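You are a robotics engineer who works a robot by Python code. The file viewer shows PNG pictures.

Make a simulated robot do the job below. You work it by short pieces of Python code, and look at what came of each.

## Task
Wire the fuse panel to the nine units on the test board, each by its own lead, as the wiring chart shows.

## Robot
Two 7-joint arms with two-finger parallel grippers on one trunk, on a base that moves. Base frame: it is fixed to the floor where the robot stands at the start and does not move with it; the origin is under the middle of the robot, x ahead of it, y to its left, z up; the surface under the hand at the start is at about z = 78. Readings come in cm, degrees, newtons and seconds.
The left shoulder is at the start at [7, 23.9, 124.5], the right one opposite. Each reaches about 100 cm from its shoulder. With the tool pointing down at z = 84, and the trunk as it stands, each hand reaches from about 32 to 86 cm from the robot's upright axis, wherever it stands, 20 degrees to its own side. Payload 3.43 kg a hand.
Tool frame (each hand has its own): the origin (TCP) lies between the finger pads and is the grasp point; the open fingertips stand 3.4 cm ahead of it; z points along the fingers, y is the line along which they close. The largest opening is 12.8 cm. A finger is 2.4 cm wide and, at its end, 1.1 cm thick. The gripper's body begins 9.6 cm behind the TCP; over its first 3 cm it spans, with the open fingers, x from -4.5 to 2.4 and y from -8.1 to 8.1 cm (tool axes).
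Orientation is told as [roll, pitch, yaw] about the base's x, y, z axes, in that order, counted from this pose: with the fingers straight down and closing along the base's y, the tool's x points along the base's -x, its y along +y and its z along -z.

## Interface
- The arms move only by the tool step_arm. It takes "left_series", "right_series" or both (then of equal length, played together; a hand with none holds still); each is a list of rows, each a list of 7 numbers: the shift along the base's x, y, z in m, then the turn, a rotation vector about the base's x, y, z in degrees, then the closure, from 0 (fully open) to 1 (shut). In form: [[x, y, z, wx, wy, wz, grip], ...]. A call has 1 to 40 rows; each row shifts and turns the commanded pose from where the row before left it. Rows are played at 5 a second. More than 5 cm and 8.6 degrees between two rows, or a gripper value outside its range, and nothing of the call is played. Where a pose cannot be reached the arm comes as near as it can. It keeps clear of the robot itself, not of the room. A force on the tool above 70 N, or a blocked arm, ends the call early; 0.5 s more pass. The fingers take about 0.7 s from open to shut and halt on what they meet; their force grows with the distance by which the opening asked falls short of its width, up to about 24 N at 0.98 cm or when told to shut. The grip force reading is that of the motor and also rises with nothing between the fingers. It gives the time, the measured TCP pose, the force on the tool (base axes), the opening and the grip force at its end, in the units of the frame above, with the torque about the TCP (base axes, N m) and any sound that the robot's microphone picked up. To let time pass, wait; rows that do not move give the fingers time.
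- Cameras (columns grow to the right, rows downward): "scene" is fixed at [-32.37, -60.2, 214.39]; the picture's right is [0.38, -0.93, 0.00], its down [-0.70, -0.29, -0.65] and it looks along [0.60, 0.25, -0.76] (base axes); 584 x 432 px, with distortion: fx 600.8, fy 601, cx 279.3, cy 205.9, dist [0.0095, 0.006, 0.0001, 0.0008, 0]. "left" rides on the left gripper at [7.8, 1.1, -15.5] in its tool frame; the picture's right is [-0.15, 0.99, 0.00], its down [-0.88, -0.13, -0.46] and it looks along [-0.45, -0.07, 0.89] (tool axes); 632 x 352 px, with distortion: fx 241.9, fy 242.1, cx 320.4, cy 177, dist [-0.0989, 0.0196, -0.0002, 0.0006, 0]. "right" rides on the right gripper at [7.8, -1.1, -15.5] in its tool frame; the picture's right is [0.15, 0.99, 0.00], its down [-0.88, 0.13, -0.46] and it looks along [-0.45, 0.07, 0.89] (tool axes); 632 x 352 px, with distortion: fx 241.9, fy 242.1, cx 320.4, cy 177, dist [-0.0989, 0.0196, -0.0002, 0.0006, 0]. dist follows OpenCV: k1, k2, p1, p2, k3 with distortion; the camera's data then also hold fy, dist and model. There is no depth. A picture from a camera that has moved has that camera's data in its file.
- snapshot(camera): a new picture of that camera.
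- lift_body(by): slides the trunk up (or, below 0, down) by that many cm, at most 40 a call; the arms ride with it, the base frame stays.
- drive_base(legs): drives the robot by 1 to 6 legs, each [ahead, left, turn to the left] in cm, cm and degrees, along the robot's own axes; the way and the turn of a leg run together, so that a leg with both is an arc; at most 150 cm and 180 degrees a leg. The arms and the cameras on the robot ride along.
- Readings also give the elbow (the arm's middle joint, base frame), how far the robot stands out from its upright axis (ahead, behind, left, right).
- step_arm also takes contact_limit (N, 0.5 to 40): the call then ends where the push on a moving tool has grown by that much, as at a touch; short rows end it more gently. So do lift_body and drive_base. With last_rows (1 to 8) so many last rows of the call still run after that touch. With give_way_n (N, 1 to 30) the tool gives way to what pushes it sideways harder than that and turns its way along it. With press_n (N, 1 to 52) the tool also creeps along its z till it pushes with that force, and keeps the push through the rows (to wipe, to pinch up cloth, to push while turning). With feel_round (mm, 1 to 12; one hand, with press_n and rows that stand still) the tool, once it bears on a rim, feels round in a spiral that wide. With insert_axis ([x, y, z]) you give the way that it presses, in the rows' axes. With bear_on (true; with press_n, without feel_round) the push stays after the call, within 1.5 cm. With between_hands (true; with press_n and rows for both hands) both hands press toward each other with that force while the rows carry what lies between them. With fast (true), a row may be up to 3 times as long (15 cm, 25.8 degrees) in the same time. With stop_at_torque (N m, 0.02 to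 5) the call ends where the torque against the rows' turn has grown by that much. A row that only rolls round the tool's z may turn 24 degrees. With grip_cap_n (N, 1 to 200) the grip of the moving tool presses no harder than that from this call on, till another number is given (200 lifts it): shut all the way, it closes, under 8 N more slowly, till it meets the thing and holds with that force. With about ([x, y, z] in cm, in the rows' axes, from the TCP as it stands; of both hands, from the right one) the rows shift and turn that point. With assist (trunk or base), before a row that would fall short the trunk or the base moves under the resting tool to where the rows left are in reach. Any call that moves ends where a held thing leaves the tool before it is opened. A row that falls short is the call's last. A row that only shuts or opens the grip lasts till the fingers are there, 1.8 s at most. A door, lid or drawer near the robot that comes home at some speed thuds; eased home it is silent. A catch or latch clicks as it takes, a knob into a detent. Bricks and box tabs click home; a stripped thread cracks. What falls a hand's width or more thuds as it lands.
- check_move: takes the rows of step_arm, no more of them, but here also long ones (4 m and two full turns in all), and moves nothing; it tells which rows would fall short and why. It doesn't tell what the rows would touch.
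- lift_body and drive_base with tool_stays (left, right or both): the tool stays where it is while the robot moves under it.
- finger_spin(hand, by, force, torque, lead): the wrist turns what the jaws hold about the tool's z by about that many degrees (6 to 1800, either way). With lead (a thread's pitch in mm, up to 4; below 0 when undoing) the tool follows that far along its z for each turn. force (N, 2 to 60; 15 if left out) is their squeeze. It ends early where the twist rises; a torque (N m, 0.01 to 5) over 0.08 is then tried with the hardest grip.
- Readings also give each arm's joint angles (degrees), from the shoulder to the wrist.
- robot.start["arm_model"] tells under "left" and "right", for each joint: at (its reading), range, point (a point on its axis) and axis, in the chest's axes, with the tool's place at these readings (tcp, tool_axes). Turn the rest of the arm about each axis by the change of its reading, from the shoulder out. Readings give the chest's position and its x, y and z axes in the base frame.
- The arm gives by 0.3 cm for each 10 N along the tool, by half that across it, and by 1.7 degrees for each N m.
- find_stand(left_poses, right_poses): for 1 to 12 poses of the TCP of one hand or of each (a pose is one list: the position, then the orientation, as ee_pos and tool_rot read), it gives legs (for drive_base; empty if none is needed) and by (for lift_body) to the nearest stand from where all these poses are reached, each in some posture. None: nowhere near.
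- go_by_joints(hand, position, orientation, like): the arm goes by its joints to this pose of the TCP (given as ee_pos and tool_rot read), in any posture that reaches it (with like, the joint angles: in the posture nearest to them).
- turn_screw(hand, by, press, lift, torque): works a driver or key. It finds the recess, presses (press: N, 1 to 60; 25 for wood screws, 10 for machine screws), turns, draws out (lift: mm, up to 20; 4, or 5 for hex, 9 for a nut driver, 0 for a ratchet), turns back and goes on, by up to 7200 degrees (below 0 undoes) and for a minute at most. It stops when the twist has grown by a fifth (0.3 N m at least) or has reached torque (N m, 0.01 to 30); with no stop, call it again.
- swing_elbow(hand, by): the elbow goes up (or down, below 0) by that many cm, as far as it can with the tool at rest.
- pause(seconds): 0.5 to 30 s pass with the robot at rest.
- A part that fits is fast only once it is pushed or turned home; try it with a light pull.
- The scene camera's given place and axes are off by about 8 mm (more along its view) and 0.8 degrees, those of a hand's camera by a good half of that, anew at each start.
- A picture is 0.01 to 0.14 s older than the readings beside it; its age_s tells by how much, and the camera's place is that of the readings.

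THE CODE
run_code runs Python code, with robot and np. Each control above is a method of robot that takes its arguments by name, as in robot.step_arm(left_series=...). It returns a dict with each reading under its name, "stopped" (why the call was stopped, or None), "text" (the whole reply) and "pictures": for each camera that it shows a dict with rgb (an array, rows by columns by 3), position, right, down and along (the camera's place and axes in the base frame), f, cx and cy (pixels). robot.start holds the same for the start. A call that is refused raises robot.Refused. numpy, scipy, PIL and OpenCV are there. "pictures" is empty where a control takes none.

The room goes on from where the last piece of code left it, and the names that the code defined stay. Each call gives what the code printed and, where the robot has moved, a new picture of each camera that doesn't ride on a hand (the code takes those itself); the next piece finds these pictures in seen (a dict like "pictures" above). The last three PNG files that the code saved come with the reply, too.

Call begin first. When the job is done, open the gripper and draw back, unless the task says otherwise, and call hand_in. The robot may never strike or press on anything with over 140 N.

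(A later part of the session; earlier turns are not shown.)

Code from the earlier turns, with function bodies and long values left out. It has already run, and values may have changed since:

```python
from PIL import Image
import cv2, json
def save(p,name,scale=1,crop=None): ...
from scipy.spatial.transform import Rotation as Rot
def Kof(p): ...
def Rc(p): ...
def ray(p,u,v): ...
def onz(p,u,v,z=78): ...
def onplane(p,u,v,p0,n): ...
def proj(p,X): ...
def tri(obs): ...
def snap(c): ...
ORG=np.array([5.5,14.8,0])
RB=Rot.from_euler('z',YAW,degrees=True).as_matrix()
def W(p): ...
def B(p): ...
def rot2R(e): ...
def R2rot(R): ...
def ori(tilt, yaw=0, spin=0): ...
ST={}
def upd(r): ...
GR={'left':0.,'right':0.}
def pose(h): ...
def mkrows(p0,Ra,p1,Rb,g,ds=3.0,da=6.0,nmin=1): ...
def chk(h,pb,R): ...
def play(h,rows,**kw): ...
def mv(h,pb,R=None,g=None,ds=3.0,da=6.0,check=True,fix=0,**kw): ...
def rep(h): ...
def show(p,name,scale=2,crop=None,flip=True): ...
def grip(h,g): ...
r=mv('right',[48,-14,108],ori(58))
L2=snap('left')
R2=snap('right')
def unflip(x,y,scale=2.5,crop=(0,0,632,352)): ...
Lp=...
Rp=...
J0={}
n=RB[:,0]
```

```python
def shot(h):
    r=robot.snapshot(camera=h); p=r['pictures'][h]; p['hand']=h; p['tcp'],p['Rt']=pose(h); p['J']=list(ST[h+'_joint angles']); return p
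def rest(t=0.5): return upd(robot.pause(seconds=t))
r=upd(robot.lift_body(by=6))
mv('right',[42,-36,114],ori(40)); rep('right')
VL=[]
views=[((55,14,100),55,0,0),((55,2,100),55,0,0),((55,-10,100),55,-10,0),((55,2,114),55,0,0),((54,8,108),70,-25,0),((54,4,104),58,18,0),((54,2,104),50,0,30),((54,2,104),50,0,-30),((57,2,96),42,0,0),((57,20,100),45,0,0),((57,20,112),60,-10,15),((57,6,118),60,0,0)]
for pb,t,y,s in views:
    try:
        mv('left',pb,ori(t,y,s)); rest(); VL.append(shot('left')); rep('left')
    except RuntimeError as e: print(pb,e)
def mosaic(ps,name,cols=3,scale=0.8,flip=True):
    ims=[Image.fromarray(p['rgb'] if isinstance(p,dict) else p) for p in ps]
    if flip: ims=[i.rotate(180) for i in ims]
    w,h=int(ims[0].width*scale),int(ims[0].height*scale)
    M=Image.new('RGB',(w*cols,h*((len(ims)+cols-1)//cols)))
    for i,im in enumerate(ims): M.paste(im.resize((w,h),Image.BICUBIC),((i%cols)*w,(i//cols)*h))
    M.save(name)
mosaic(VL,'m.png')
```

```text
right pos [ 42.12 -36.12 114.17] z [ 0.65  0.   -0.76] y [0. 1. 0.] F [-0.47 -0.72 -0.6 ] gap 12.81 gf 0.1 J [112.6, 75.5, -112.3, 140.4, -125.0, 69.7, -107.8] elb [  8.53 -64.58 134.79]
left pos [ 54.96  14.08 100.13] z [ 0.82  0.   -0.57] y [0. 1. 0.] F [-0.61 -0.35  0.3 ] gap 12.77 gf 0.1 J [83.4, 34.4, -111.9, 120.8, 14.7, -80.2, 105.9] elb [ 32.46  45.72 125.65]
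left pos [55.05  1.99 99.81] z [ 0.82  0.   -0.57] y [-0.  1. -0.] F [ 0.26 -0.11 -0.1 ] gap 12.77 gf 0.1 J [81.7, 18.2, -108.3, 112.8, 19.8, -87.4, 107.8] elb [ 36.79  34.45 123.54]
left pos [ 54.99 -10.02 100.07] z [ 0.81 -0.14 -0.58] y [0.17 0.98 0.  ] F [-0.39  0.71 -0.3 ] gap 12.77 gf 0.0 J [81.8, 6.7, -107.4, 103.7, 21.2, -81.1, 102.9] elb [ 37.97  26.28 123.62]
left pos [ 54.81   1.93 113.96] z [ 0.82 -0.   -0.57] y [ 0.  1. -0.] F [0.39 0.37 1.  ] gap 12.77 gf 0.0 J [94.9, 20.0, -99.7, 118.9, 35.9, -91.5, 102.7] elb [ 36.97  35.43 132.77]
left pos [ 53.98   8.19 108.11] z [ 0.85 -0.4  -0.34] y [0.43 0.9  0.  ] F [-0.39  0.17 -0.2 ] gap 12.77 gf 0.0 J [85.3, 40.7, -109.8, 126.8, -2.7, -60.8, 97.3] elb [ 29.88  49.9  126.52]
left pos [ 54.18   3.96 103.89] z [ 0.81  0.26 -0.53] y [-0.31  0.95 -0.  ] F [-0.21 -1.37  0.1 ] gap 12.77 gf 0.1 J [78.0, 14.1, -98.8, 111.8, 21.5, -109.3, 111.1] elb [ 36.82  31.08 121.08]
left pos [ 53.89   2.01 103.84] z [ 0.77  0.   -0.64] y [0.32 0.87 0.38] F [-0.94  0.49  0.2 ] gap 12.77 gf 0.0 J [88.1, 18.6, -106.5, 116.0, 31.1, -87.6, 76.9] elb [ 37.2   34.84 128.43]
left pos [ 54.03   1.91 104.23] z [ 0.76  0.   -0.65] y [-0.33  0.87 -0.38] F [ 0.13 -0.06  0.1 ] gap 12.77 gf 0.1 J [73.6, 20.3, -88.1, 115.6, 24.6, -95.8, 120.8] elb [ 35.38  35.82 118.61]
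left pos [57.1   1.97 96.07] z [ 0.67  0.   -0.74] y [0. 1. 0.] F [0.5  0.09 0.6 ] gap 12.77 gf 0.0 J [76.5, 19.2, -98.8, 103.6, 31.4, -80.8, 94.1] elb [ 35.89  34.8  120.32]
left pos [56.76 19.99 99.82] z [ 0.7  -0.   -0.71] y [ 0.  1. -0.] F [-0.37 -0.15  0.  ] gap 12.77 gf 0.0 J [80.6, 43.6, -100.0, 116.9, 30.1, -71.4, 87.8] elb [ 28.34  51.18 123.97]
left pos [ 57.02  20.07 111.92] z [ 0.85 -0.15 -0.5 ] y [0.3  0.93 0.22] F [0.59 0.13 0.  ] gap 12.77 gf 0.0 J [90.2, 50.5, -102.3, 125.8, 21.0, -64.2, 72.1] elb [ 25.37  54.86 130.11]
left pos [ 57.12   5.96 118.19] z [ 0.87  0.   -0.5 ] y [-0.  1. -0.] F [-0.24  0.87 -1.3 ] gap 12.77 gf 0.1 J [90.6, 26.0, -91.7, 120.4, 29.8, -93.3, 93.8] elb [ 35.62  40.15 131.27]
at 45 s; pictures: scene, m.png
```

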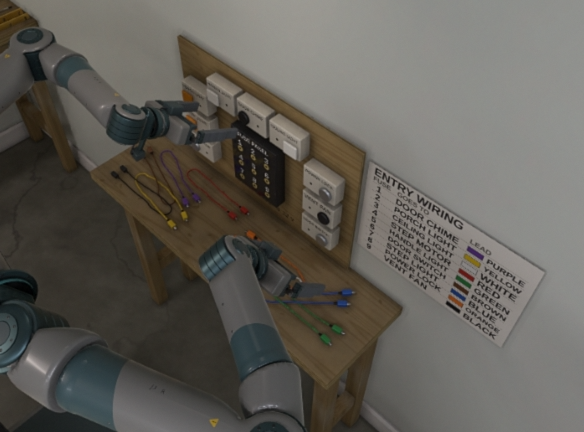

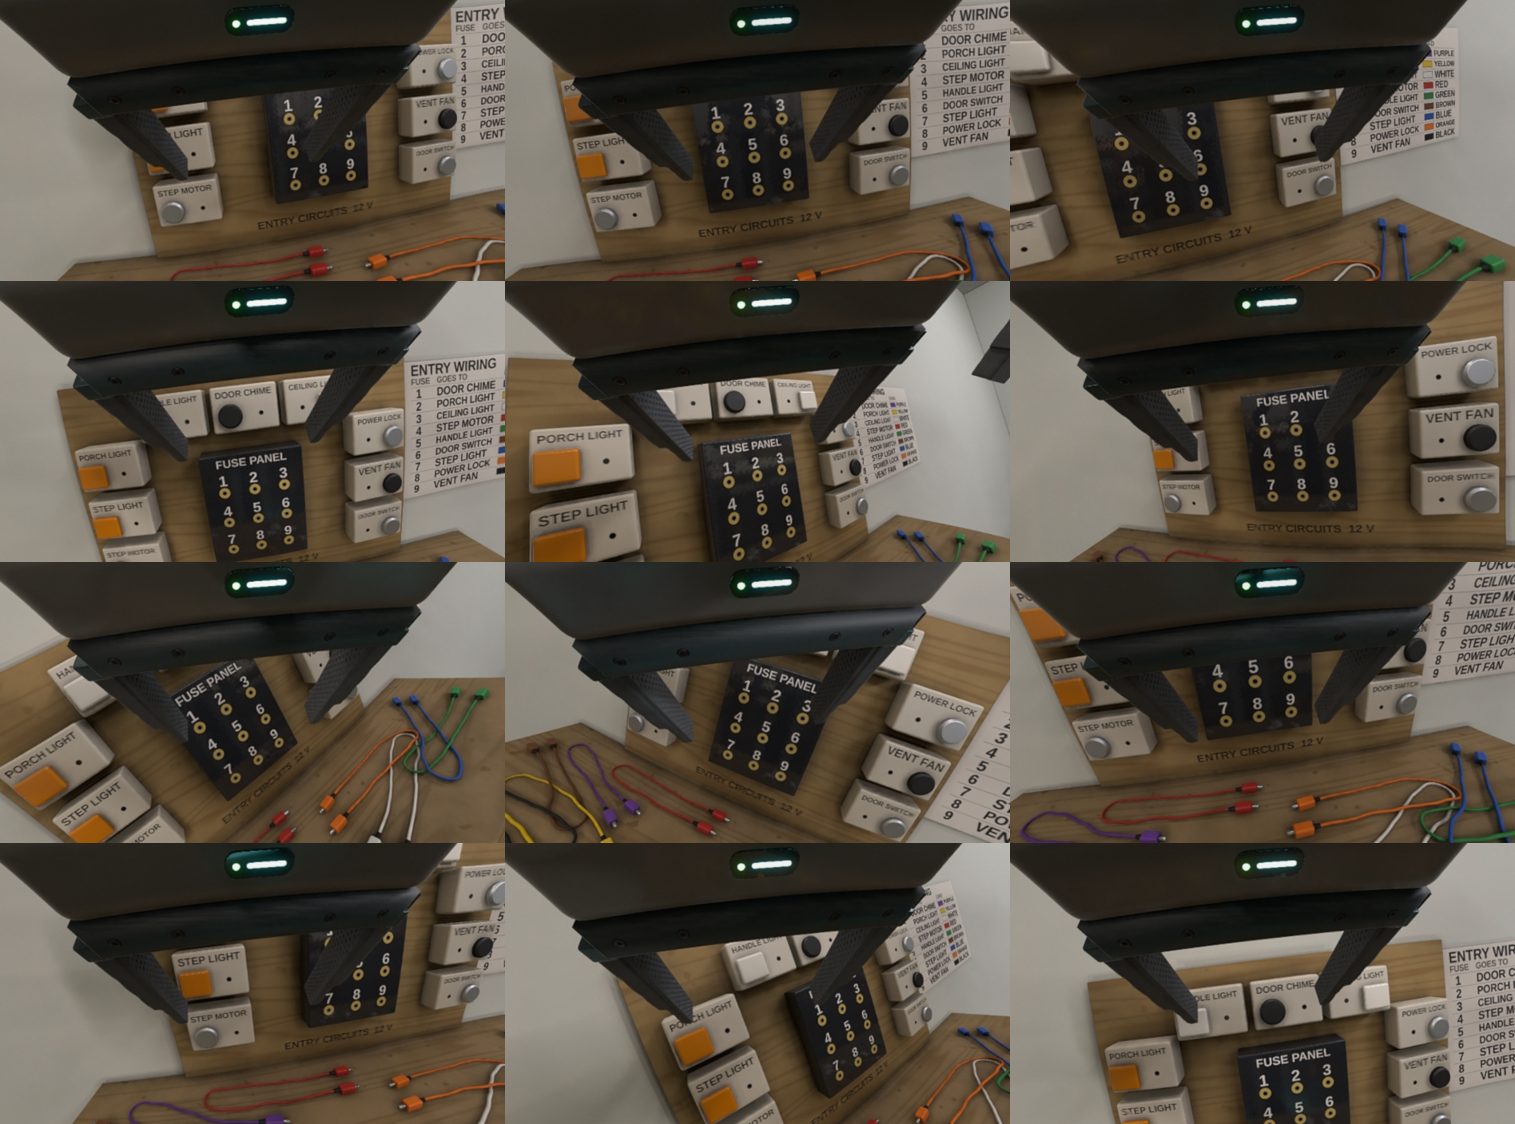

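```python
mv('left',[46,20,116],ori(45)); mv('left',[44,36,114],ori(35)); rep('left')
VR=[]
for pb,t,y,s in views:
    pb=(pb[0],3-pb[1],pb[2])
    try:
        mv('right',pb,ori(t,-y,-s)); rest(); VR.append(shot('right')); rep('right')
    except RuntimeError as e: print(pb,e)
mosaic(VR,'m.png')
```

```text
left pos [ 44.03  35.89 113.97] z [ 0.57  0.   -0.82] y [-0.  1.  0.] F [-0.17 -0.39 -0.1 ] gap 12.77 gf 0.0 J [91.7, 72.9, -86.1, 134.4, 62.9, -77.3, 64.3] elb [ 11.48  64.13 131.19]
right pos [ 55.04 -11.12 100.07] z [ 0.82  0.   -0.57] y [-0.  1.  0.] F [0.15 0.17 0.4 ] gap 12.81 gf 0.1 J [83.8, 30.3, -112.2, 118.8, -163.9, 80.9, -72.8] elb [ 33.69 -42.98 125.48]
right pos [ 55.07   1.18 100.05] z [ 0.82 -0.   -0.57] y [0. 1. 0.] F [0.43 0.28 0.1 ] gap 12.81 gf 0.1 J [81.8, 13.9, -108.4, 109.7, -159.1, 88.2, -71.4] elb [ 37.24 -31.08 123.9 ]
right pos [ 54.83  12.97 100.  ] z [ 0.81  0.14 -0.57] y [-0.17  0.99 -0.  ] F [ 0.67 -0.06  0.1 ] gap 12.81 gf 0.0 J [81.7, 2.5, -108.1, 99.7, -158.2, 80.9, -76.2] elb [ 37.88 -22.6  123.74]
right pos [ 55.02   1.08 114.01] z [ 0.82  0.   -0.58] y [-0.    1.    0.01] F [-0.27  0.97  0.1 ] gap 12.81 gf 0.1 J [94.1, 15.8, -100.0, 115.7, -144.2, 91.8, -76.3] elb [ 37.73 -32.68 133.46]
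(54, -5, 108) right hand would fall short: row 3, 4 (row 3: joint 5 at its end (1 is at the shoulder); short by 1.8 cm and 6.0 degrees; another posture of the arm reaches the last pose; with assist the robot looks for a place from which the rows are in reach)
right pos [ 54.16  -1.33 103.85] z [ 0.81 -0.26 -0.53] y [ 0.31  0.95 -0.  ] F [ 0.31 -0.52  0.1 ] gap 12.81 gf 0.1 J [93.9, 5.2, -117.7, 108.5, -142.5, 98.9, -50.3] elb [ 38.43 -25.09 132.06]
right pos [ 53.94   1.26 104.09] z [ 0.77 -0.   -0.64] y [-0.32  0.87 -0.38] F [ 0.04 -0.09 -0.4 ] gap 12.81 gf 0.1 J [103.9, 6.9, -125.2, 112.9, -140.5, 75.3, -85.0] elb [ 37.44 -26.15 139.15]
right pos [ 54.13   0.91 104.09] z [ 0.77  0.   -0.64] y [0.32 0.87 0.38] F [-1.13 -0.12  0.5 ] gap 12.81 gf 0.1 J [89.7, 14.2, -108.4, 113.0, -147.1, 86.4, -40.8] elb [ 38.08 -31.62 129.49]
right pos [57.02  1.07 96.02] z [ 0.67 -0.   -0.74] y [ 0.  1. -0.] F [ 0.09 -0.5   0.9 ] gap 12.81 gf 0.1 J [90.7, 10.1, -118.4, 100.5, -140.3, 70.8, -69.5] elb [ 37.98 -28.23 129.66]
right pos [ 56.7  -17.2  100.05] z [ 0.71  0.   -0.71] y [-0.01  1.   -0.  ] F [-0.28  0.43  0.5 ] gap 12.81 gf 0.0 J [96.7, 34.1, -124.0, 115.6, -149.9, 64.0, -73.2] elb [ 32.51 -45.53 133.69]
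right pos [ 57.08 -16.98 111.94] z [ 0.85  0.15 -0.5 ] y [-0.3   0.93 -0.22] F [ 0.26 -0.11  0.4 ] gap 12.81 gf 0.0 J [103.5, 42.2, -120.3, 125.3, -161.2, 63.2, -92.5] elb [ 28.28 -50.42 137.23]
right pos [ 56.89  -2.85 117.97] z [ 0.86 -0.   -0.5 ] y [0. 1. 0.] F [-0.24  0.34 -0.7 ] gap 12.81 gf 0.0 J [102.0, 20.1, -105.5, 118.2, -144.8, 87.3, -73.6] elb [ 36.09 -35.66 138.53]
at 77 s; pictures: scene, m.png
```

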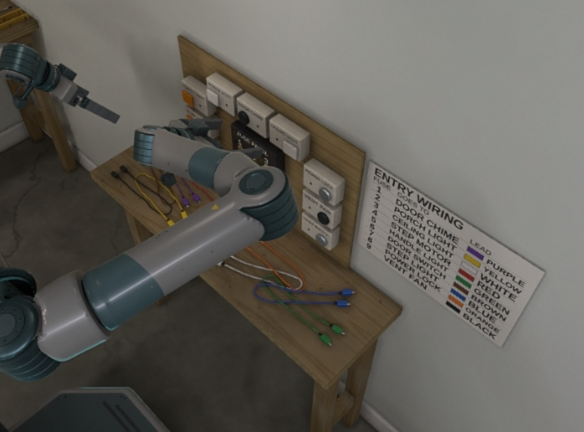

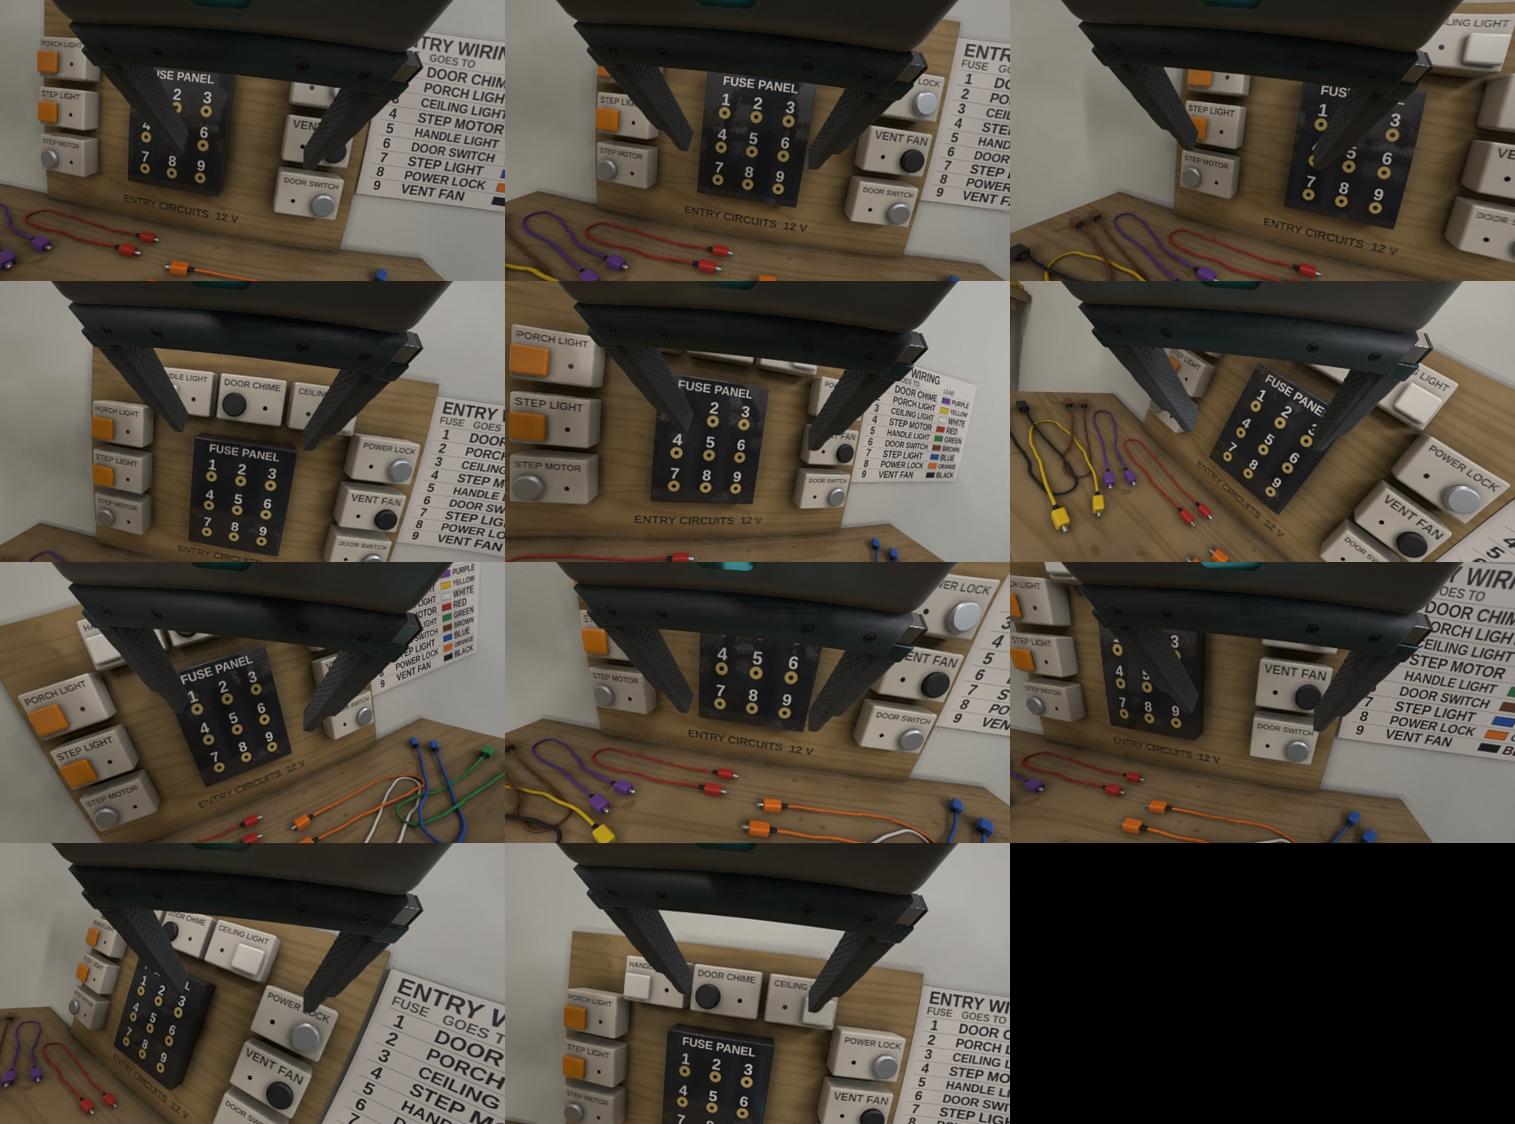

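```python
from scipy import ndimage as ndi, optimize as opt
def findhole(p,uv,dist,rad=9,fuse=False):
    u,v=uv
    if not(14<u<618 and 14<v<338): return None
    m=22;u0,v0=int(round(u)),int(round(v))
    img=np.pad(p['rgb'].astype(np.float32),((m,m),(m,m),(0,0)),mode='edge')[v0:v0+2*m+1,u0:u0+2*m+1]
    g=img[...,0]
    k=4;g=cv2.resize(g,None,fx=k,fy=k,interpolation=cv2.INTER_CUBIC)
    s=242/dist*k
    yy,xx=np.mgrid[-int(s*1.3):int(s*1.3)+1,-int(s*1.3):int(s*1.3)+1];rr=np.hypot(xx,yy)/s
    sm=lambda x:1/(1+np.exp(np.clip(-x/0.06,-50,50)))
    T=sm(rr-0.32)*(sm(0.88-rr) if fuse else 1)
    if not fuse:
        c=int(s*1.3);q=int(s*0.75);T=T[c-q:c+q+1,c-q:c+q+1]
    T=T.astype(np.float32)
    if T.shape[0]>=g.shape[0]: return None
    res=cv2.matchTemplate(g,T,cv2.TM_CCOEFF_NORMED);o=T.shape[0]//2
    Y,X=np.mgrid[:res.shape[0],:res.shape[1]]
    U=(X+o+0.5)/k-0.5+u0-m;V=(Y+o+0.5)/k-0.5+v0-m
    res2=np.where(np.hypot(U-u,V-v)<rad,res,-1);i,j=np.unravel_index(res2.argmax(),res.shape)
    if i in(0,res.shape[0]-1) or j in(0,res.shape[1]-1): return None
    dx=0.5*(res[i,j-1]-res[i,j+1])/(res[i,j-1]-2*res[i,j]+res[i,j+1]-1e-9);dy=0.5*(res[i-1,j]-res[i+1,j])/(res[i-1,j]-2*res[i,j]+res[i+1,j]-1e-9)
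    return U[i,j]+np.clip(dx,-1,1)/k,V[i,j]+np.clip(dy,-1,1)/k,res[i,j]
CAL={'left':np.zeros(6),'right':np.zeros(6)}
def cal(p,c=None):
    c=CAL[p['hand']] if c is None else c
    R=Rc(p); q=dict(p); q['position']=p['position']+R@c[:3]; R2=R@Rot.from_rotvec(c[3:],degrees=True).as_matrix()
    q['right'],q['down'],q['along']=R2.T; return q
names=list(J0)
def detect(ps,J,rad):
    obs=[]
    for i,p in enumerate(ps):
        q=cal(p)
        for k in names:
            d=(J[k]-q['position'])@q['along']
            if d<5: continue
            f=findhole(p,proj(q,J[k]),np.linalg.norm(J[k]-q['position']),rad,k.isdigit())
            if f and f[2]>0.72: obs.append((i,k,f[0],f[1]))
    return obs
def ba(ps,obs,J,perview=True):
    x0=np.concatenate([CAL['left'],CAL['right']]+[J[k] for k in names]+[np.zeros(6*len(ps))])
    byv={}
    for i,k,u,v in obs: byv.setdefault(i,[]).append((names.index(k),u,v))
    def f(x):
        P=x[12:12+3*len(names)].reshape(-1,3);E=x[12+3*len(names):].reshape(-1,6);out=[]
        for i,l in byv.items():
            c=x[:6] if ps[i]['hand']=='left' else x[6:12]
            l=np.array(l);out.append(((np.atleast_2d(proj(cal(ps[i],c+E[i]),P[l[:,0].astype(int)]))-l[:,1:])/0.25).ravel())
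        out.append((E/np.array([.04,.04,.04,.1,.1,.1])).ravel()); out.append(x[:12]/1.0)
        return np.concatenate(out)
    s=opt.least_squares(f,x0,loss='soft_l1',max_nfev=25)
    x=s.x;r=f(x)[:2*len(obs)]*0.25
    print('rms',np.sqrt((r**2).mean()),'max',abs(r).max(),len(obs))
    cov=np.linalg.inv(s.jac.T@s.jac);print('sd',np.sqrt(np.diag(cov))[:18])
    return x[:6],x[6:12],dict(zip(names,x[12:12+3*len(names)].reshape(-1,3))),x[12+3*len(names):].reshape(-1,6)
PS=VL+VR
obs=detect(PS,J0,11)
CAL['left'],CAL['right'],JK,E=ba(PS,obs,J0)
obs=detect(PS,JK,3)
CAL['left'],CAL['right'],JK,E=ba(PS,obs,JK)
print(CAL);print(E.std(0));print(E)
for k in names: print(k,B(JK[k]),sum(o[1]==k for o in obs))
```

```text
rms 0.1568158338570351 max 2.9643122559460835 287
sd [0.07 0.08 0.09 0.1  0.09 0.08 0.07 0.08 0.09 0.09 0.09 0.08 0.08 0.07 0.09 0.08 0.07 0.09]
rms 0.07471450089774517 max 0.7006240309915484 286
sd [0.07 0.08 0.08 0.1  0.09 0.08 0.07 0.08 0.08 0.09 0.09 0.08 0.08 0.07 0.09 0.07 0.07 0.09]
{'left': array([ 0.18,  0.49, -0.28, -0.48,  0.04, -0.05]), 'right': array([-0.32, -0.36, -0.35,  0.14, -0.27, -0.42])}
[0.03 0.02 0.04 0.06 0.04 0.04]
[[ 0.   -0.01  0.04  0.04  0.07 -0.05]
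 [ 0.07  0.01  0.11 -0.06  0.1   0.05]
 [ 0.01 -0.03  0.01  0.07 -0.   -0.07]
 [ 0.02  0.02 -0.04 -0.02  0.02 -0.  ]
 [-0.1   0.01  0.   -0.08 -0.   -0.04]
 [ 0.01 -0.02 -0.02  0.1  -0.05  0.05]
 [-0.03  0.   -0.05  0.01 -0.06  0.  ]
 [ 0.02  0.03 -0.02 -0.04 -0.01  0.02]
 [-0.03 -0.01  0.    0.03 -0.07  0.04]
 [-0.05  0.    0.04 -0.02  0.01  0.06]
 [ 0.06 -0.01 -0.04 -0.01  0.04 -0.02]
 [-0.   -0.    0.02 -0.01 -0.02 -0.05]
 [ 0.01  0.    0.   -0.01  0.02 -0.03]
 [ 0.    0.01  0.   -0.03 -0.    0.05]
 [-0.03  0.02 -0.01 -0.07 -0.06  0.01]
 [ 0.01  0.   -0.02 -0.02 -0.02  0.04]
 [ 0.01 -0.03  0.1   0.1   0.   -0.02]
 [-0.02  0.01 -0.03 -0.02 -0.04 -0.  ]
 [-0.01  0.05 -0.09 -0.08  0.03 -0.07]
 [ 0.03 -0.03  0.01  0.09  0.06 -0.03]
 [ 0.03  0.02  0.03 -0.04  0.02  0.01]
 [-0.02 -0.02 -0.02  0.08  0.02  0.02]
 [ 0.   -0.03  0.03  0.03 -0.03  0.02]]
1 [ 67.39   6.49 101.51] 18
3 [ 67.34  -3.51 101.54] 18
4 [67.38  6.47 96.03] 20
5 [67.37  1.47 96.03] 20
6 [67.34 -3.53 96.04] 20
7 [67.39  6.46 90.52] 20
8 [67.37  1.46 90.52] 21
9 [67.34 -3.54 90.54] 21
porch [ 67.45  22.1  107.01] 13
steplight [67.44 22.08 98.01] 17
motor [67.45 22.08 88.99] 16
chime [ 67.34  -0.88 114.06] 7
lock [ 67.24 -19.07 107.09] 12
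fan [ 67.23 -19.09  98.1 ] 18
switch [ 67.24 -19.12  89.1 ] 17
handle [ 67.41  10.61 114.03] 6
ceiling [ 67.3   -7.57 114.07] 7
2 [ 67.38   1.48 101.51] 15
at 77 s; pictures: none, as the robot has not moved
```

```python
JB={k:B(v) for k,v in JK.items()}
def look(h):
    rest(); return cal(shot(h))
mv('right',[52,-3,108],ori(25))
TV=[]
for b in(0,-18,-34):
    mv('right',[54,b,96],ori(0)); TV.append(look('right')); rep('right')
mv('right',[46,-36,108],ori(15))
mv('left',[48,38,108],ori(15))
for b in(42,26,10):
    mv('left',[54,b,96],ori(0)); TV.append(look('left')); rep('left')
mosaic(TV,'m.png',2,1.25)
```

```text
right pos [53.96  0.02 96.12] z [ 0. -0. -1.] y [-0.  1. -0.] F [ 0.67 -0.06  0.5 ] gap 12.81 gf 0.1 J [86.1, 11.7, -100.6, 79.0, -91.9, 78.1, -112.4] elb [ 37.92 -29.69 127.1 ]
right pos [ 53.86 -18.04  95.99] z [-0. -0. -1.] y [ 0.  1. -0.] F [-0.78 -0.2  -0.3 ] gap 12.81 gf 0.2 J [86.6, 32.2, -101.8, 89.6, -93.1, 76.2, -121.9] elb [ 33.43 -44.07 127.97]
right pos [ 54.16 -34.08  96.1 ] z [ 0.  0. -1.] y [0. 1. 0.] F [-0.98  0.04 -0.2 ] gap 12.81 gf 0.0 J [86.0, 47.0, -101.5, 87.4, -92.2, 75.2, -139.1] elb [ 26.82 -52.97 128.27]
left pos [54.15 41.83 95.96] z [ 0.  0. -1.] y [-0.  1.  0.] F [-0.56 -0.76  0.5 ] gap 12.77 gf 0.0 J [80.4, 53.1, -91.1, 83.9, 85.0, -80.4, 31.5] elb [ 23.69  56.09 125.55]
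left pos [54.03 26.11 96.16] z [ 0.  0. -1.] y [-0.  1.  0.] F [ 0.5   0.09 -0.3 ] gap 12.77 gf 0.0 J [81.2, 41.2, -92.1, 90.8, 82.9, -82.0, 50.5] elb [ 29.53  49.94 125.12]
left pos [53.92  9.72 96.01] z [-0.    0.01 -1.  ] y [-0.    1.    0.01] F [ 0.26 -0.11 -0.6 ] gap 12.77 gf 0.2 J [80.9, 23.9, -92.3, 86.7, 81.8, -83.7, 63.6] elb [ 35.83  38.1  123.67]
at 95 s; pictures: scene, m.png
```

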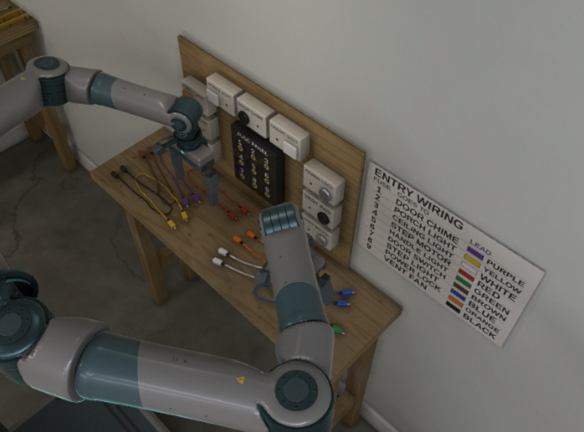

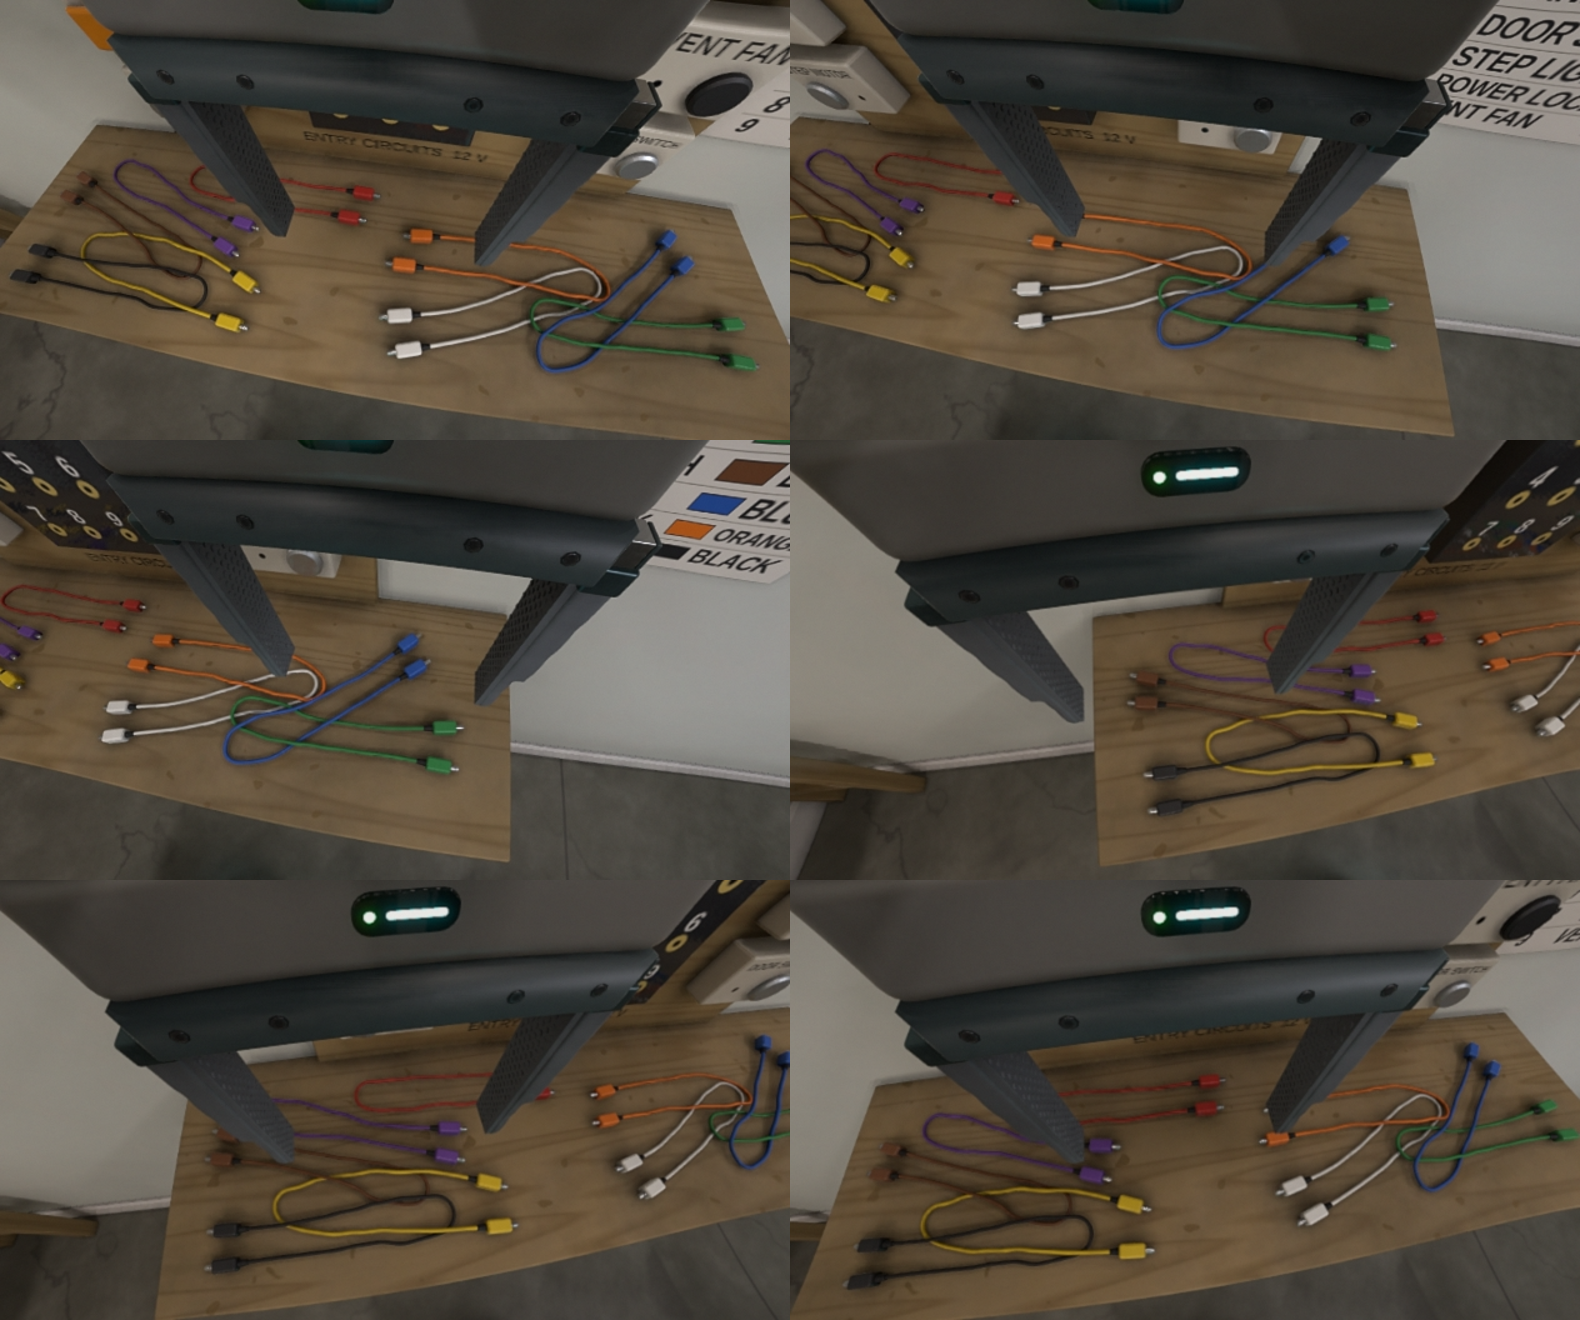

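```python
def projfast(p,X):
    Xc=(X-p['position'])@Rc(p); z=np.maximum(Xc[...,2],1e-3); x=Xc[...,0]/z;y=Xc[...,1]/z;r2=np.minimum(x*x+y*y,6)
    k1,k2,p1,p2,k3=p['dist'];f=1+k1*r2+k2*r2*r2+k3*r2**3
    return (x*f+2*p1*x*y+p2*(r2+2*x*x))*p['f']+p['cx'],(y*f+p1*(r2+2*y*y)+2*p2*x*y)*p['fy']+p['cy']
def ortho(p,a0,a1,b0,b1,z,s=20,grid=5):
    aa=a1-(np.arange(int((a1-a0)*s))+.5)/s; bb=b1-(np.arange(int((b1-b0)*s))+.5)/s
    A,Bq=np.meshgrid(aa,bb,indexing='ij');X=np.stack([A,Bq,np.full_like(A,z)],-1)@RB.T+ORG
    u,v=projfast(p,X); im=cv2.remap(p['rgb'],u.astype(np.float32),v.astype(np.float32),cv2.INTER_CUBIC)
    if grid:
        im=np.clip(im.astype(np.float32)*1.35,0,255).astype(np.uint8)
        for a in np.arange(np.ceil(a0/grid)*grid,a1,grid):
            y=int((a1-a)*s);cv2.putText(im,'%g'%a,(2,y+4),0,0.45,(255,255,255),1)
            for b in np.arange(np.ceil(b0/grid)*grid,b1,grid): cv2.drawMarker(im,(int((b1-b)*s),y),(0,255,255),cv2.MARKER_CROSS,6,1)
        for b in np.arange(np.ceil(b0/grid)*grid,b1,grid): cv2.putText(im,'%g'%b,(int((b1-b)*s)-10,im.shape[0]-4),0,0.45,(255,255,255),1)
    return im
# table height by photo-consistency of wood grain
for (i,j,box) in((0,1,(44,49,-3,6)),(1,2,(42,46,-30,-12)),(0,5,(44,56,0,6)),(3,4,(41,44,15,38))):
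    sc=[]
    for z in np.arange(76.5,79.5,.1):
        a,b=[ortho(TV[k],*box,z,10,0).astype(float).sum(2) for k in(i,j)]
        a,b=[ndi.gaussian_filter(x,1)-ndi.gaussian_filter(x,8) for x in(a,b)]
        sc.append((round(np.corrcoef(a.ravel(),b.ravel())[0,1],2),round(z,1)))
    print(max(sc))
save(ortho(TV[1],38,76,-40,8,78.4,28),'o1.png');save(ortho(TV[4],38,76,-3,50,78.4,28),'o2.png');save(ortho(TV[3],38,76,-3,50,78.4,28),'o3.png')
```

```text
(np.float64(0.93), np.float64(79.3))
(np.float64(0.93), np.float64(78.3))
(np.float64(0.94), np.float64(77.8))
(np.float64(0.65), np.float64(76.6))
at 95 s; pictures: o1.png, o2.png, o3.png
```

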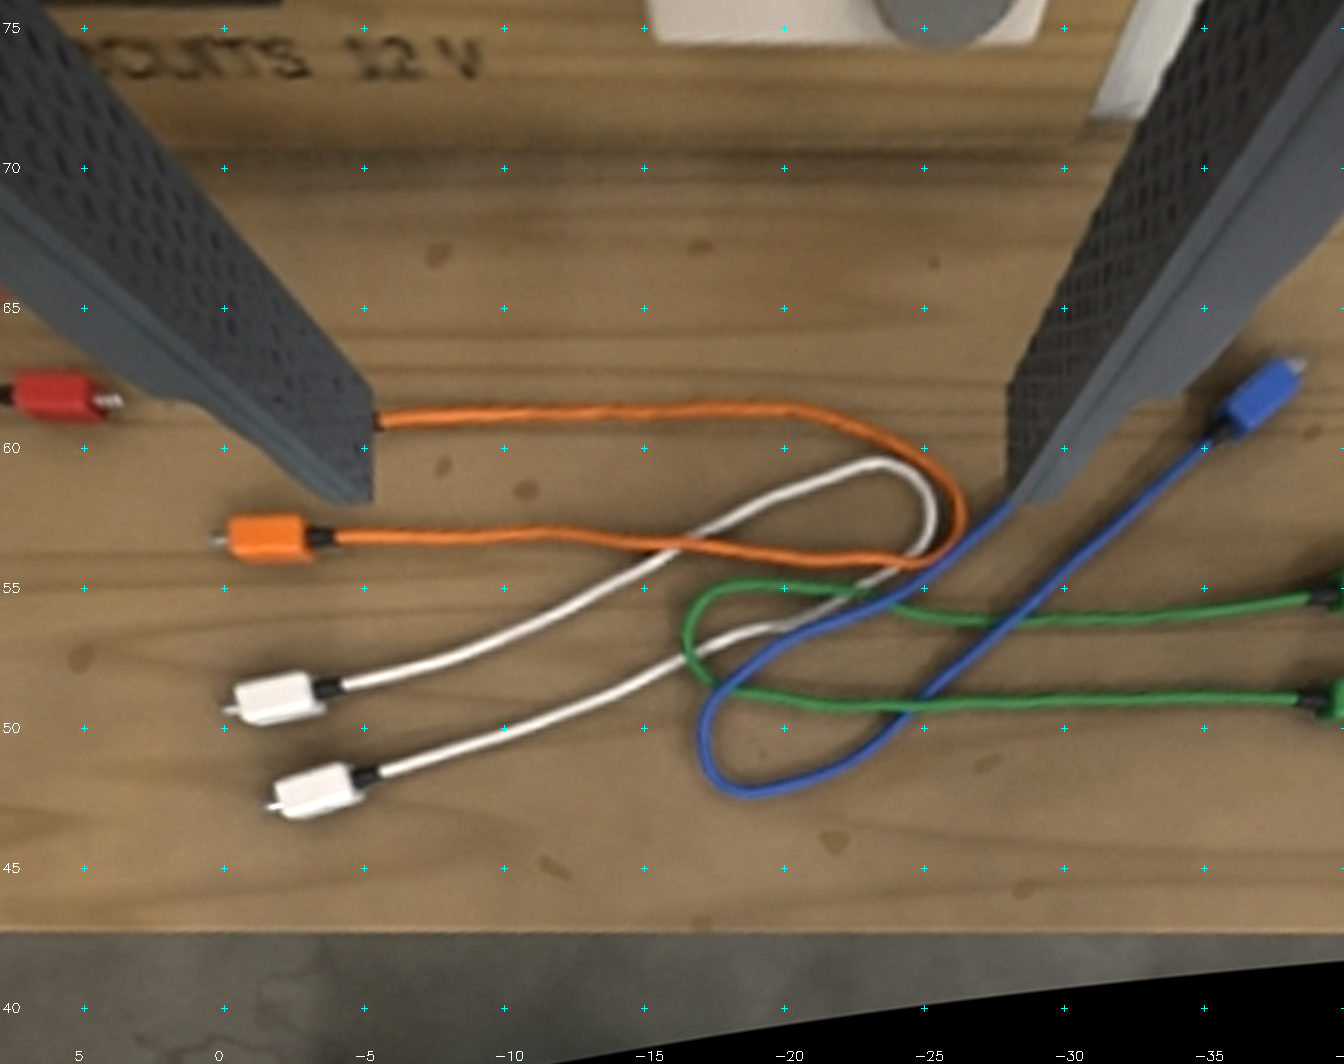

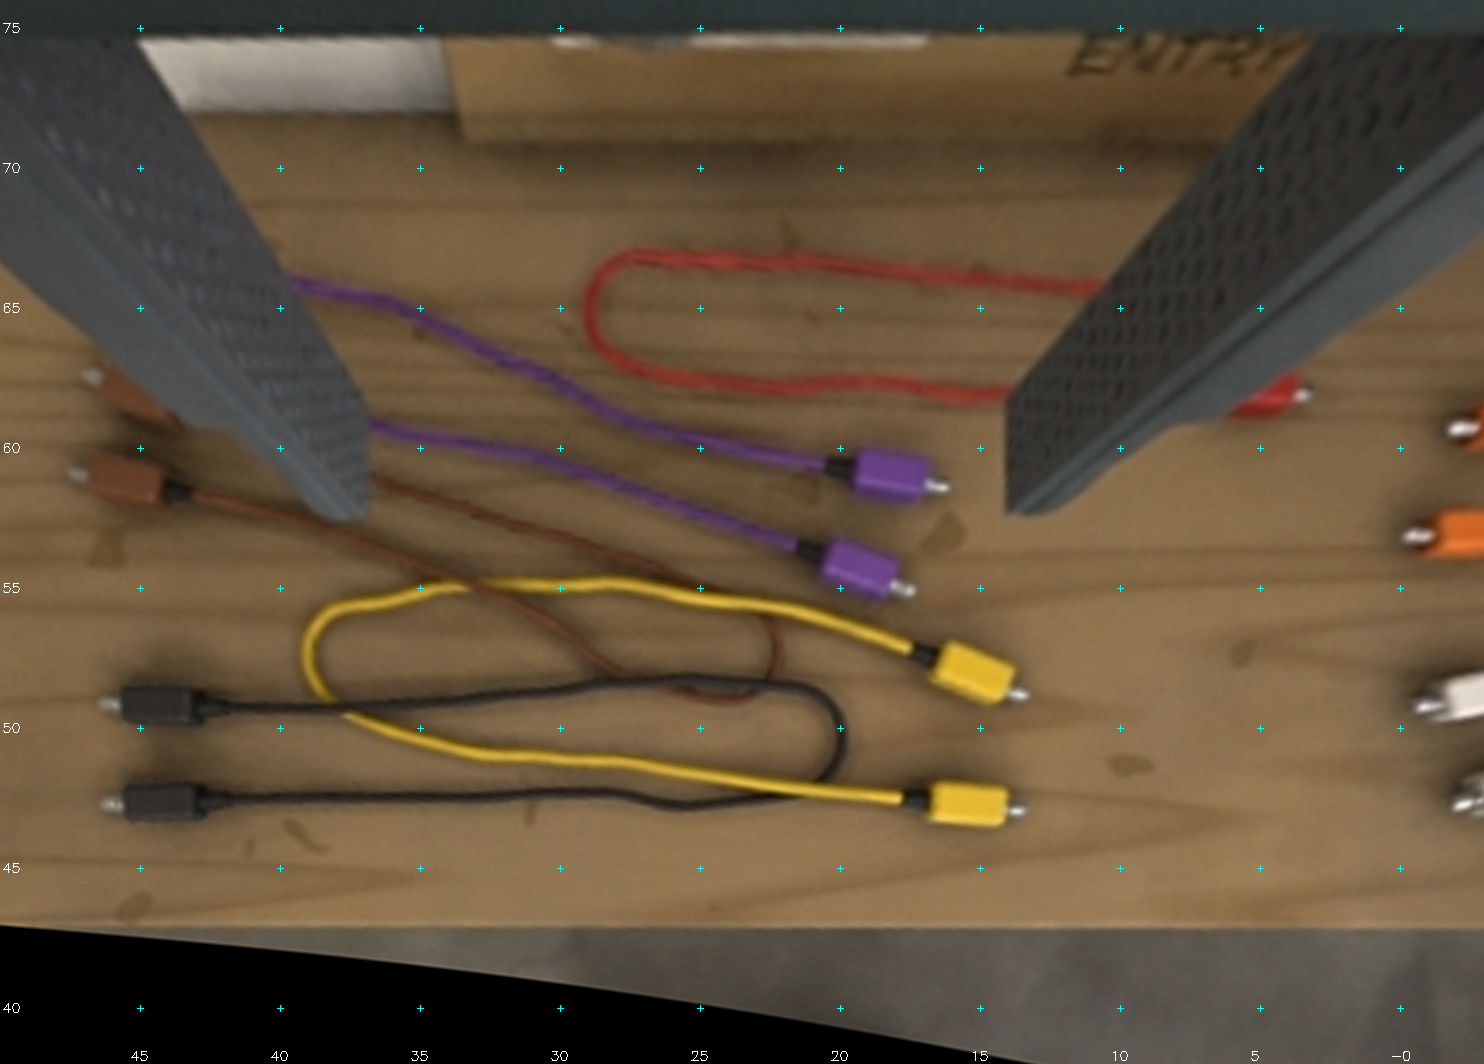

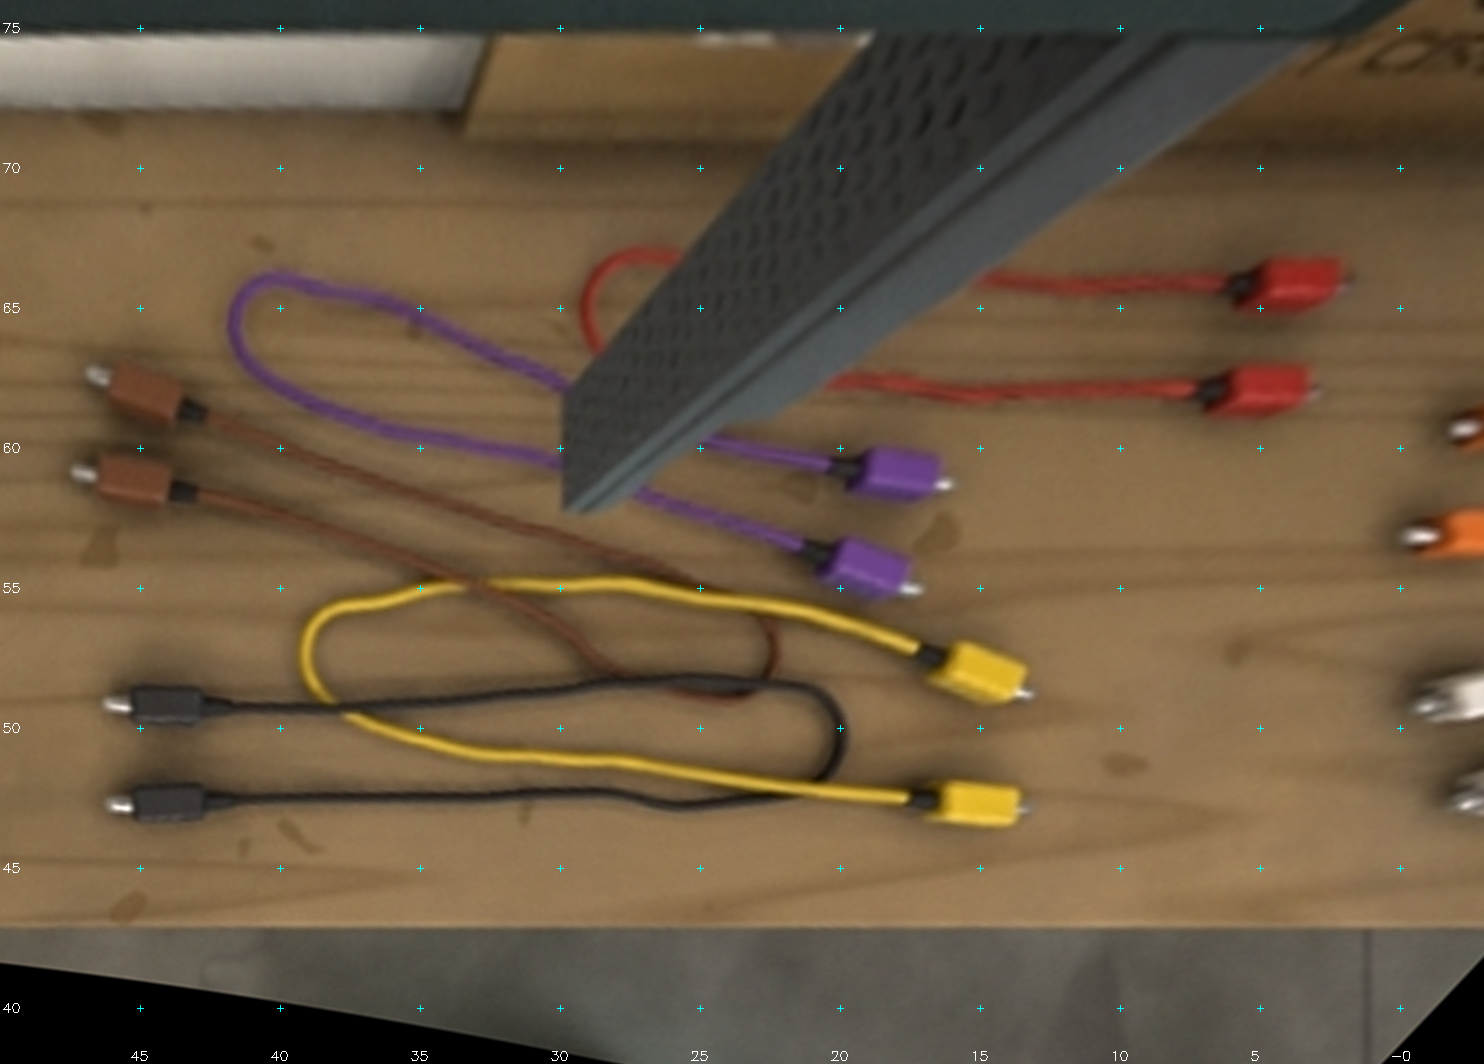

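```python
grip('left',0.8)
mv('left',[52,14,95],ori(45)); rep('left')
mv('right',[48,-20,102],ori(40,50))
mv('right',[47,-3,99],ori(55,85)); rep('right')
G1=look('right'); G1L=cal(shot('left')); rep('left')
def orthoB(p,o,ex,ey,x0,x1,y0,y1,s=30,grid=2,gain=1.35):
    # plane through bench point o, axes ex (right) ey (up)
    xs=x0+(np.arange(int((x1-x0)*s))+.5)/s; ys=y1-(np.arange(int((y1-y0)*s))+.5)/s
    Y,X=np.meshgrid(ys,xs,indexing='ij');P=(np.array(o)+X[...,None]*np.array(ex)+Y[...,None]*np.array(ey))@RB.T+ORG
    u,v=projfast(p,P); im=cv2.remap(p['rgb'],u.astype(np.float32),v.astype(np.float32),cv2.INTER_CUBIC)
    im=np.clip(im.astype(np.float32)*gain,0,255).astype(np.uint8)
    if grid:
        for y in np.arange(np.ceil(y0/grid)*grid,y1,grid):
            yy=int((y1-y)*s);cv2.putText(im,'%g'%y,(2,yy+4),0,0.45,(255,255,255),1)
            for x in np.arange(np.ceil(x0/grid)*grid,x1,grid): cv2.drawMarker(im,(int((x-x0)*s),yy),(0,255,255),cv2.MARKER_CROSS,6,1)
        for x in np.arange(np.ceil(x0/grid)*grid,x1,grid): cv2.putText(im,'%g'%x,(int((x-x0)*s)-6,im.shape[0]-4),0,0.45,(255,255,255),1)
    return im
p,R=pose('left');Rb=RB.T@R
show(G1,'right.png',2.5);show(G1L,'left.png',2)
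save(orthoB(G1,B(p)-Rb[:,1]*1.3,Rb[:,2],-Rb[:,0],-24,6,-13,8,40,1,1.8),'o1.png')
```

```text
left pos [51.89 14.07 94.85] z [ 0.71 -0.01 -0.71] y [ 0.01  1.   -0.  ] F [ 0.67  0.48 -0.4 ] gap 2.57 gf 0.1 J [74.1, 36.7, -102.1, 120.4, 21.7, -79.5, 96.5] elb [ 30.42  46.92 119.68]
right pos [47.1  -2.93 99.1 ] z [ 0.07  0.82 -0.57] y [-1.    0.08 -0.  ] F [-0.08 -0.89  0.4 ] gap 12.81 gf 0.0 J [106.0, 26.1, -146.4, 104.5, -129.1, -19.7, -147.8] elb [ 34.   -41.07 138.89]
left pos [51.94 14.32 94.87] z [ 0.7  -0.01 -0.71] y [ 0.01  1.   -0.01] F [ 0.39 -0.17  0.2 ] gap 2.57 gf 0.1 J [73.6, 36.8, -101.7, 120.4, 21.4, -79.7, 96.2] elb [ 30.49  46.97 119.59]
at 106 s; pictures: scene, right.png, left.png, o1.png
```

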